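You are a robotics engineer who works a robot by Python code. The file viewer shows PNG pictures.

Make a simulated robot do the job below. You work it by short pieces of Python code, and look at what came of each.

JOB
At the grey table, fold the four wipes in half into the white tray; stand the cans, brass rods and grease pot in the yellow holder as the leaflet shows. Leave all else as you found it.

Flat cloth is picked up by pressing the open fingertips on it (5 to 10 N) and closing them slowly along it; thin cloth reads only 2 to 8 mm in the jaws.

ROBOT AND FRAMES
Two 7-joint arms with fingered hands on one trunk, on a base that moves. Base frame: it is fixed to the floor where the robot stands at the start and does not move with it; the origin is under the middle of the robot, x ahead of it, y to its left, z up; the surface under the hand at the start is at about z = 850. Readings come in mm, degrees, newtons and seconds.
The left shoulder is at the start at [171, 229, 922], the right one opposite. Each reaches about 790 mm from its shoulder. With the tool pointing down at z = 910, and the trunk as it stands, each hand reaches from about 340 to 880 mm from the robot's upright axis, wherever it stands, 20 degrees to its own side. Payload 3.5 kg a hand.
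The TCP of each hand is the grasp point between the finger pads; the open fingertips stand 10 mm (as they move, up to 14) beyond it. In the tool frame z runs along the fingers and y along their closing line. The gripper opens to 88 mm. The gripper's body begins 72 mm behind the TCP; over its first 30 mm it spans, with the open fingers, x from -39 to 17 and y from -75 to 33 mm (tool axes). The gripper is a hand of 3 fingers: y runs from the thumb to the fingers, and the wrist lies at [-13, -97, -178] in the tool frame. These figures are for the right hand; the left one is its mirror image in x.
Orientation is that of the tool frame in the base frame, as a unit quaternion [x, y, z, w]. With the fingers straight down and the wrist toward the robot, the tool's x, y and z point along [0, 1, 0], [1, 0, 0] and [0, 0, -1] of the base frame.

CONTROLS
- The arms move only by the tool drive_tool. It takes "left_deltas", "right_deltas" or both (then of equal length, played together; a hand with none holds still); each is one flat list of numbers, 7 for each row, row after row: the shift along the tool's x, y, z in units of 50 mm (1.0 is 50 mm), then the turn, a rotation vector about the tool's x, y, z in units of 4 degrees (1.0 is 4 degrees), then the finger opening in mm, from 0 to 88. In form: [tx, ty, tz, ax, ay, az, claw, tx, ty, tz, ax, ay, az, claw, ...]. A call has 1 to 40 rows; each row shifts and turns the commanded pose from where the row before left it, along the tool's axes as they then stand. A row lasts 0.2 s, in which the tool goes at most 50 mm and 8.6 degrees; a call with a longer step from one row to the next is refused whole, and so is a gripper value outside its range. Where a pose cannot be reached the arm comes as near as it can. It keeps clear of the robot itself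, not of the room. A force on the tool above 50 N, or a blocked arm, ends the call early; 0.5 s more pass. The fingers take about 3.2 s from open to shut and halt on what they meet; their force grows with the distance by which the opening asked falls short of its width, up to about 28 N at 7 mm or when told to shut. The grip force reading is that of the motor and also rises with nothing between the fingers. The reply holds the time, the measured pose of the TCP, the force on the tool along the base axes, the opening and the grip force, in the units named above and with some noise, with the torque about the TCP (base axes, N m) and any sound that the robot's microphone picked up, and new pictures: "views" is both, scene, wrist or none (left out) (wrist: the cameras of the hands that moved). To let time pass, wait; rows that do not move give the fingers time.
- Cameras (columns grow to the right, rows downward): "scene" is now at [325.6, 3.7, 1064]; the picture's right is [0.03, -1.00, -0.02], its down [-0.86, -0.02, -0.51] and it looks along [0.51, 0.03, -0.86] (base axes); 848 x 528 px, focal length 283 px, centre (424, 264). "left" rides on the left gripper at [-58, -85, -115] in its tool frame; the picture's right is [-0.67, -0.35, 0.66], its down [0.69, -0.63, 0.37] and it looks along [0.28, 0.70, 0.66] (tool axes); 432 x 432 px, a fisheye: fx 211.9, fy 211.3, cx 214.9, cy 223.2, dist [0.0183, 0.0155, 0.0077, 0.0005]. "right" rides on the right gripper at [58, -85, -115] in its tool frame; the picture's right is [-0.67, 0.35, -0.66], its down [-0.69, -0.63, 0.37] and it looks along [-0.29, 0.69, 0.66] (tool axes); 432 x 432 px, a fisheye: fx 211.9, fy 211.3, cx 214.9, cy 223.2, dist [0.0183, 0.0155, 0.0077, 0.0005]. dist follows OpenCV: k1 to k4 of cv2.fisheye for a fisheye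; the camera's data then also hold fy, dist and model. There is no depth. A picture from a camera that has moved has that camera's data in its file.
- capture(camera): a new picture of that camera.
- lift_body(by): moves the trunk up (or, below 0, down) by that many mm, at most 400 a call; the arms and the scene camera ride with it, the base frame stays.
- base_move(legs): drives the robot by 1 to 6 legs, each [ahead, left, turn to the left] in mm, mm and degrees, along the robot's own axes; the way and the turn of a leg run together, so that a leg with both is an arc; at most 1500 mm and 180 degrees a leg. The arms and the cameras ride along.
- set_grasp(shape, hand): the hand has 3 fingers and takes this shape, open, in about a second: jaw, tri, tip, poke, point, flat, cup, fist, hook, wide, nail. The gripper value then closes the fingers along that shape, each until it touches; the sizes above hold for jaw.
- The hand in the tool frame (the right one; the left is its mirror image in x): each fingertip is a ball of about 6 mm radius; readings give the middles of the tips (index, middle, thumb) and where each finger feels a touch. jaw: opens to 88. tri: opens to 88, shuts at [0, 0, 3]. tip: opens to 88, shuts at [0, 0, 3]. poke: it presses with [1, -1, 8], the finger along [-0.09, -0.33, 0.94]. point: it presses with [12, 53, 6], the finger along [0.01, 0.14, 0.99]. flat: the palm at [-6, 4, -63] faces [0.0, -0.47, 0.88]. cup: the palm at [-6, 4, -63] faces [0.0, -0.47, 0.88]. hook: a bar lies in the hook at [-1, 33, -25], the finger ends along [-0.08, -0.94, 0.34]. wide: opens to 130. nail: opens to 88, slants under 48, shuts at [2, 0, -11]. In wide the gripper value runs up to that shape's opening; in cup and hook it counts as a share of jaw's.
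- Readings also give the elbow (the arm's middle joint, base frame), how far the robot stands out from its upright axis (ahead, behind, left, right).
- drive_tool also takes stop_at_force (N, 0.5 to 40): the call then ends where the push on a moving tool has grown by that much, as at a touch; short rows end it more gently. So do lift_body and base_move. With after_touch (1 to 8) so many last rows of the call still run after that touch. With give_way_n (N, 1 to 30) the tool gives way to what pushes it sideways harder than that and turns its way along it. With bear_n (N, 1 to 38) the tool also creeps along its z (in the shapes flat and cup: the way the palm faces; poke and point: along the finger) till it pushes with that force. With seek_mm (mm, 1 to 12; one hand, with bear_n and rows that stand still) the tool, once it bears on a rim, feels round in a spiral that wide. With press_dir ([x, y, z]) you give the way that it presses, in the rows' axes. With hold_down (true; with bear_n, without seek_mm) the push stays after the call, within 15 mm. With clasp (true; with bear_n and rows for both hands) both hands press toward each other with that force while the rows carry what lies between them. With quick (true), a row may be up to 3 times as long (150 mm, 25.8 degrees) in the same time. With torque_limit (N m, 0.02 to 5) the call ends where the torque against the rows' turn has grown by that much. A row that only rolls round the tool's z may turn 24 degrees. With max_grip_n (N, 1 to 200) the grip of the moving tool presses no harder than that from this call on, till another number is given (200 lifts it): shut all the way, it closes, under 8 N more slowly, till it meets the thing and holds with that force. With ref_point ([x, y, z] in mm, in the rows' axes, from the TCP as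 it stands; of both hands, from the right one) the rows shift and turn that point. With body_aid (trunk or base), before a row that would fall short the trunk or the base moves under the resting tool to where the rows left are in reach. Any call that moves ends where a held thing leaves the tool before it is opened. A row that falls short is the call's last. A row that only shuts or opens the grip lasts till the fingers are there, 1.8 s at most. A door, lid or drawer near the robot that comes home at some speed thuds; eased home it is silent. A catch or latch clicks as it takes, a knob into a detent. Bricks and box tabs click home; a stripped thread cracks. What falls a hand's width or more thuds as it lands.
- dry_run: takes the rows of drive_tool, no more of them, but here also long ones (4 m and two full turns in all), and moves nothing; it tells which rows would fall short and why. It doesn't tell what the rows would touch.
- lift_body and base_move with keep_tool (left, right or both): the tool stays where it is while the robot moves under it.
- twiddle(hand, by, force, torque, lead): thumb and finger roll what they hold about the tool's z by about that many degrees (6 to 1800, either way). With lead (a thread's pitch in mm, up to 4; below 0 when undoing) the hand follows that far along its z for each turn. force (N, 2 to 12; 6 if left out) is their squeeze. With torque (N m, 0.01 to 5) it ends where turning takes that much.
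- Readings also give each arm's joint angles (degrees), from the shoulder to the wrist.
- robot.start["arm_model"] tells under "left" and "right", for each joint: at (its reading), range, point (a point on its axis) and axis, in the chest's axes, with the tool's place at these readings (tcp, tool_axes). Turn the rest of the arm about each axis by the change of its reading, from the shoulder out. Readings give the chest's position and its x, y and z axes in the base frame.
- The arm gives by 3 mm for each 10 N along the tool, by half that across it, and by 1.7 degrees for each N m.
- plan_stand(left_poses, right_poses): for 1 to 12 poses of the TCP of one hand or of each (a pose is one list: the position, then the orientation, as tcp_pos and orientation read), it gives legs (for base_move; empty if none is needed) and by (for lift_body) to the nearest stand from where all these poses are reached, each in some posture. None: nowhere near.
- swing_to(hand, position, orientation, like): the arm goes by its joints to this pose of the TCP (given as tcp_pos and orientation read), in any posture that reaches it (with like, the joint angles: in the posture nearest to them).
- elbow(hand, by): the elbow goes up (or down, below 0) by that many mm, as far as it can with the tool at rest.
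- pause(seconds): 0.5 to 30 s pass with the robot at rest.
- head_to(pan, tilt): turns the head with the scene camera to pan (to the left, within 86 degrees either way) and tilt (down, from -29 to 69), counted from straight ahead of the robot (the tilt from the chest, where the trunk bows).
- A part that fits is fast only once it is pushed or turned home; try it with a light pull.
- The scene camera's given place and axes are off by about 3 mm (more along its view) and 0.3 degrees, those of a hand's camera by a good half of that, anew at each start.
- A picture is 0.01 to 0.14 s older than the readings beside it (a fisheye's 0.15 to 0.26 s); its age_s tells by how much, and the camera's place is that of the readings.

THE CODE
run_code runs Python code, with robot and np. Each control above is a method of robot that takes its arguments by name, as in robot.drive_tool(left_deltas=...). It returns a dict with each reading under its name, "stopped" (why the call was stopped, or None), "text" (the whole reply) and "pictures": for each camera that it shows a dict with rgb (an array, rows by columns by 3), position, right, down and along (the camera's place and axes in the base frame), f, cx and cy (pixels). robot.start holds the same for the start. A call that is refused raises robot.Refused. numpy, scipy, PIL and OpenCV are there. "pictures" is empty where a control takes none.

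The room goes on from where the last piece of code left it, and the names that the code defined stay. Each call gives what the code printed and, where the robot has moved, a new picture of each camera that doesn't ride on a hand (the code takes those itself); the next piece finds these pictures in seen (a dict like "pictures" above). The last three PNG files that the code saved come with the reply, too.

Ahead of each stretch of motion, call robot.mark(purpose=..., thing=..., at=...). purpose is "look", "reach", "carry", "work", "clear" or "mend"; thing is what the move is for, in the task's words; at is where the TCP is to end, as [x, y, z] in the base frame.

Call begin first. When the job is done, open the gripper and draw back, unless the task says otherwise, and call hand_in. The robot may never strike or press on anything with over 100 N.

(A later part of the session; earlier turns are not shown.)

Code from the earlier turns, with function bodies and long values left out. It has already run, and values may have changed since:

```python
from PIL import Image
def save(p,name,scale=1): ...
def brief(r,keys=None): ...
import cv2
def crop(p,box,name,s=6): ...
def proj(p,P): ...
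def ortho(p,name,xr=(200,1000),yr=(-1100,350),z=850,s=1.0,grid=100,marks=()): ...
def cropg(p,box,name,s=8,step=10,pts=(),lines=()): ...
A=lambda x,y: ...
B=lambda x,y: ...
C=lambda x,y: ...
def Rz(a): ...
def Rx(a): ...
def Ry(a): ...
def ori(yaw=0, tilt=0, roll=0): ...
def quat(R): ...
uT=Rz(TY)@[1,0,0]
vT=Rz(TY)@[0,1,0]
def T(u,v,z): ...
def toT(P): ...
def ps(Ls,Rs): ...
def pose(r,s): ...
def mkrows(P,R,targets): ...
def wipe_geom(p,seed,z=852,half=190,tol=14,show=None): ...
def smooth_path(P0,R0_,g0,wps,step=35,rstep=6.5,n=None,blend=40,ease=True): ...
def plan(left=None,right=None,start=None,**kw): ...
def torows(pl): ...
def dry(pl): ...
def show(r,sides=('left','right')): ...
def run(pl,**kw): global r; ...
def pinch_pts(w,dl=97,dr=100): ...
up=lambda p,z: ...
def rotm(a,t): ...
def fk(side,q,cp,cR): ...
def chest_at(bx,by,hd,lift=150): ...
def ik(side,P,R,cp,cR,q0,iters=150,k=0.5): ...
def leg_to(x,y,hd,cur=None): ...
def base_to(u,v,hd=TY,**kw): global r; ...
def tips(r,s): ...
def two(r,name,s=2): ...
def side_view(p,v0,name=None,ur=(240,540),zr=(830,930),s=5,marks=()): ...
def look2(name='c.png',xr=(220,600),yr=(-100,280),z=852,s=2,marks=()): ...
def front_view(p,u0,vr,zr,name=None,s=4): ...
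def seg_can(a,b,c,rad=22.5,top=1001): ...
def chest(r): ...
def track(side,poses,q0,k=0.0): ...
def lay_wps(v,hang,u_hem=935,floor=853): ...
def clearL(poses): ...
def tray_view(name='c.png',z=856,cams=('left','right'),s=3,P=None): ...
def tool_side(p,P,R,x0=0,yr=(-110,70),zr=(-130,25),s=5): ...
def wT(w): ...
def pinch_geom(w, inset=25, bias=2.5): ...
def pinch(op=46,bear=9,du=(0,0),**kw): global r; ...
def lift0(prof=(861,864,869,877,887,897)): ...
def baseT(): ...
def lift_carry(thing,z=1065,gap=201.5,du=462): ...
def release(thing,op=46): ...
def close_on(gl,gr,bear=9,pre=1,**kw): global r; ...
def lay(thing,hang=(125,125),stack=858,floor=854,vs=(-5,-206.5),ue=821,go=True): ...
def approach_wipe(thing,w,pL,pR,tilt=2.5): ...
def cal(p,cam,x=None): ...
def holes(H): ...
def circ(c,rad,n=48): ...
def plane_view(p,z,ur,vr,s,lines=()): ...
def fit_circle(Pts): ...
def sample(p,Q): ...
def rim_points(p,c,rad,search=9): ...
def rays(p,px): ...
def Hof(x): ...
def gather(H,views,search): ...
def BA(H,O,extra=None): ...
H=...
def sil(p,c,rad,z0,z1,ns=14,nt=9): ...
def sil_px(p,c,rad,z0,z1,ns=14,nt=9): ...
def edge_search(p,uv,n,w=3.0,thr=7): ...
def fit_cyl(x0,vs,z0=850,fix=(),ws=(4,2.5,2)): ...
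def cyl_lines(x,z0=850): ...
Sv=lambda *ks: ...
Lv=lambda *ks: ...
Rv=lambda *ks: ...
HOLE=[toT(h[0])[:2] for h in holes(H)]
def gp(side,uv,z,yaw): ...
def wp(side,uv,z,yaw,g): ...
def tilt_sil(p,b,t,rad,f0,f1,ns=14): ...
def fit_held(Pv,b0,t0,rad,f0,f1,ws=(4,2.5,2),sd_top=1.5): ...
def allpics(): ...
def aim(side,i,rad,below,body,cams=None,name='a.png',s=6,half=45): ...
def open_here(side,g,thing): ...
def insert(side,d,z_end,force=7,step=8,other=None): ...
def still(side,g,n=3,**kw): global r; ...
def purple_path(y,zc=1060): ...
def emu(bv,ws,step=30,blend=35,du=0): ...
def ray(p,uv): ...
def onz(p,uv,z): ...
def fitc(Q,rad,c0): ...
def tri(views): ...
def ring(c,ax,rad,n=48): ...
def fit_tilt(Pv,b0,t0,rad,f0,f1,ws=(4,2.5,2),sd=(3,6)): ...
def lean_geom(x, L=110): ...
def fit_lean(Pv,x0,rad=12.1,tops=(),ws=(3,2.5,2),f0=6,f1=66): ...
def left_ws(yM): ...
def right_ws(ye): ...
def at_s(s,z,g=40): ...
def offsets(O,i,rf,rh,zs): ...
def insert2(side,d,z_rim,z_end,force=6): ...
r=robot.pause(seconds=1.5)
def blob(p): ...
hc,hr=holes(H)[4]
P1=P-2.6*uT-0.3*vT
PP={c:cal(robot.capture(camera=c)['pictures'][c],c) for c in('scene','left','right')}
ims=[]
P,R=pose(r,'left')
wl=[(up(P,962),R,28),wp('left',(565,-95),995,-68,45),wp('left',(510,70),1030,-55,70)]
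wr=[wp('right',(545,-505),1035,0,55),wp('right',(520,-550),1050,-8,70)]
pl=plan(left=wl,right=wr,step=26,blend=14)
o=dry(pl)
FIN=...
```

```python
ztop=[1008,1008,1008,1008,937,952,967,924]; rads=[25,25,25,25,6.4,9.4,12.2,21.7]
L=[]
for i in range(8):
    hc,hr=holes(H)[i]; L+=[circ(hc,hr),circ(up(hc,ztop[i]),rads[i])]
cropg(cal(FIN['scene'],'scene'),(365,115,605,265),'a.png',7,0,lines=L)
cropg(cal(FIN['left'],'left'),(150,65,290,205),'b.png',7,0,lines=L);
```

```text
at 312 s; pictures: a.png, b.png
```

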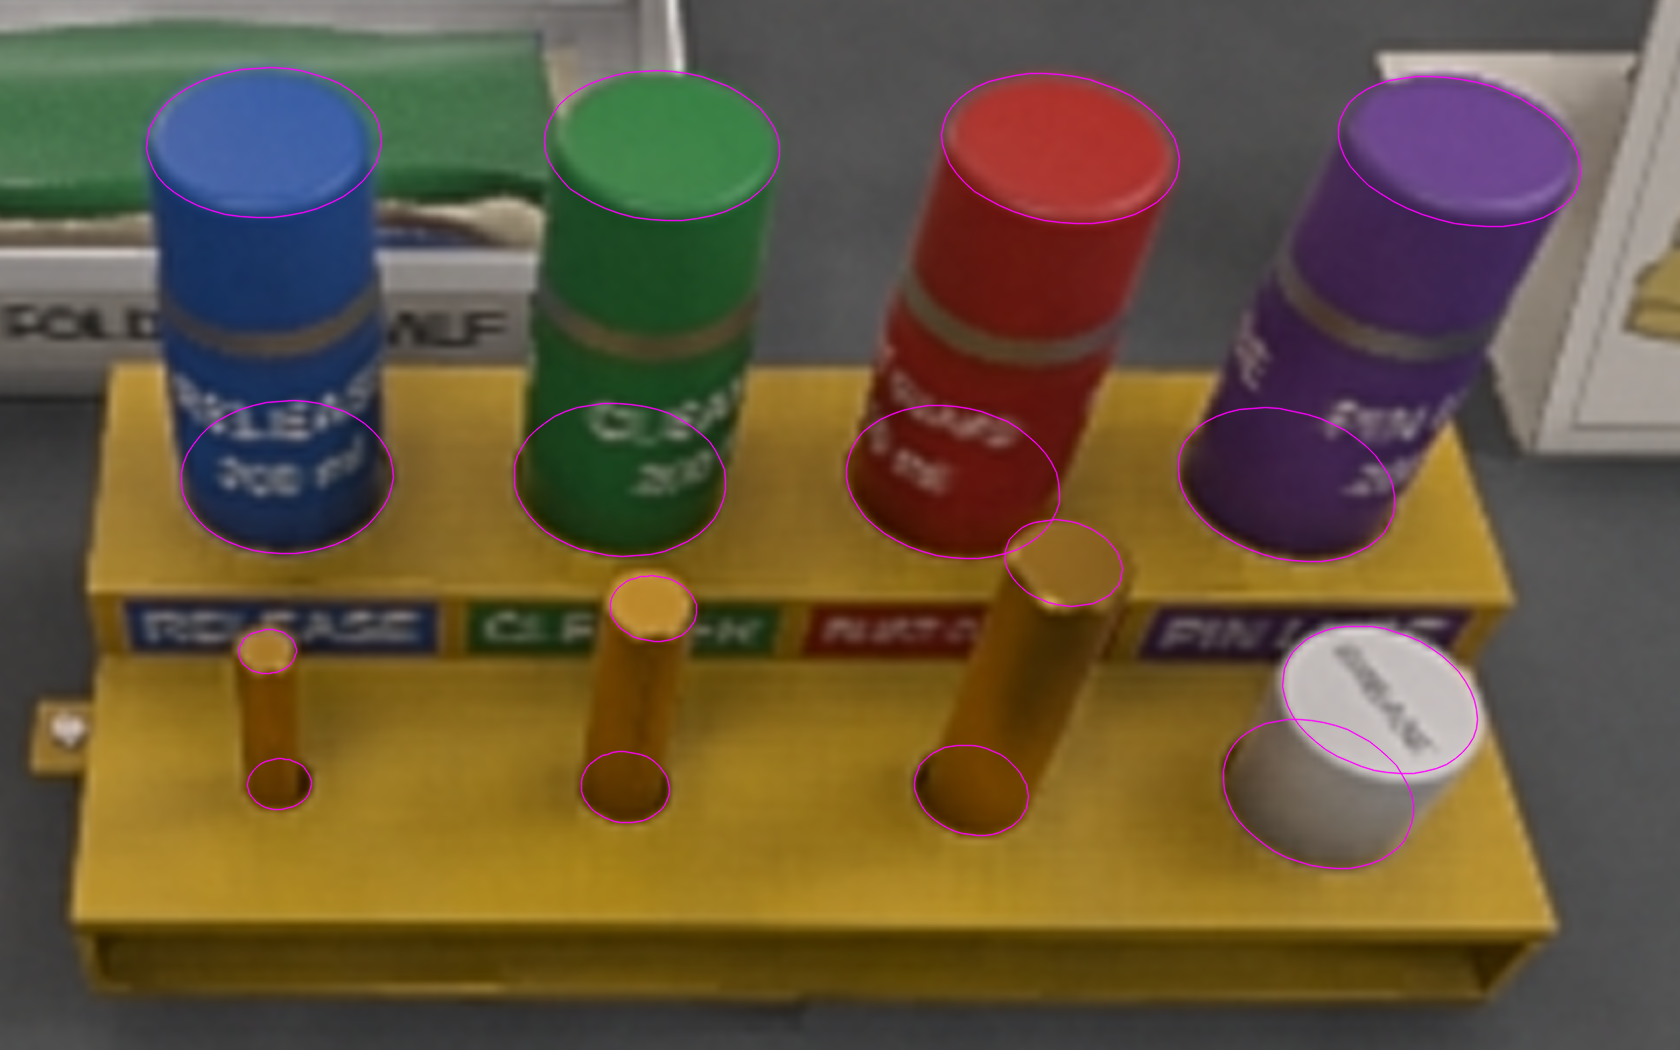

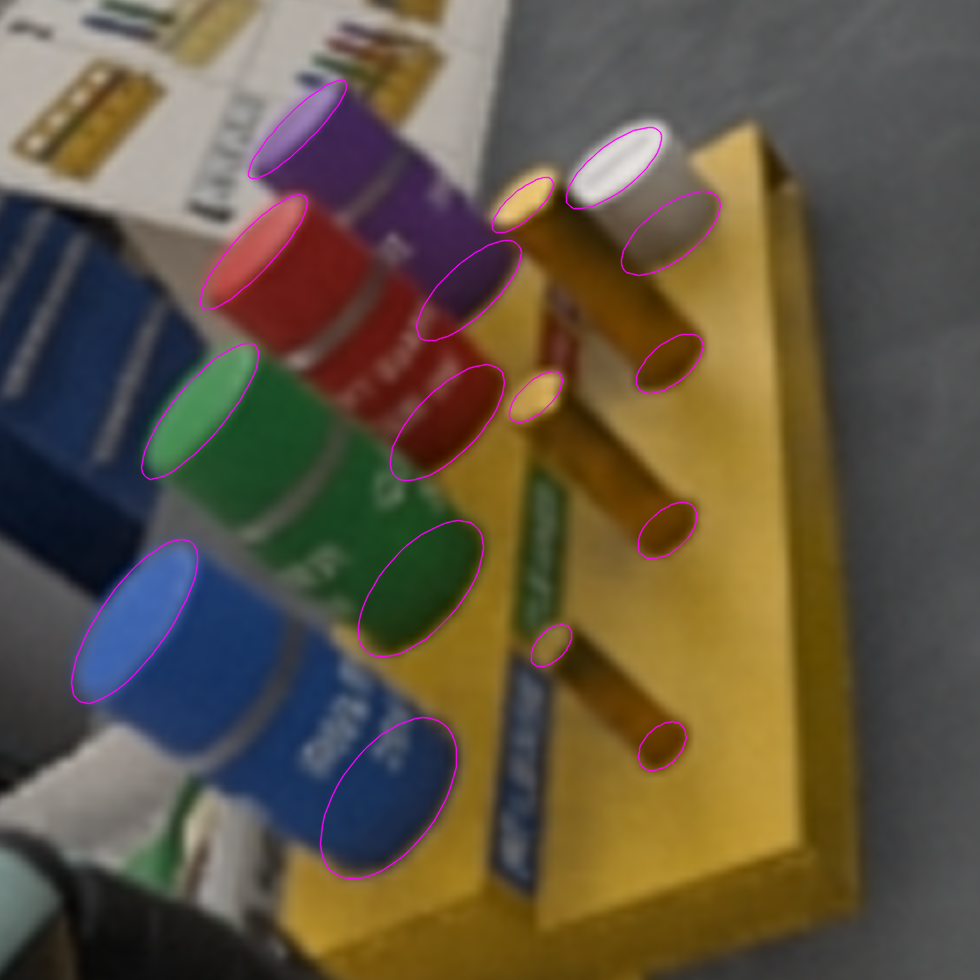

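Request:
hand_in()

```text
Handed in.
```

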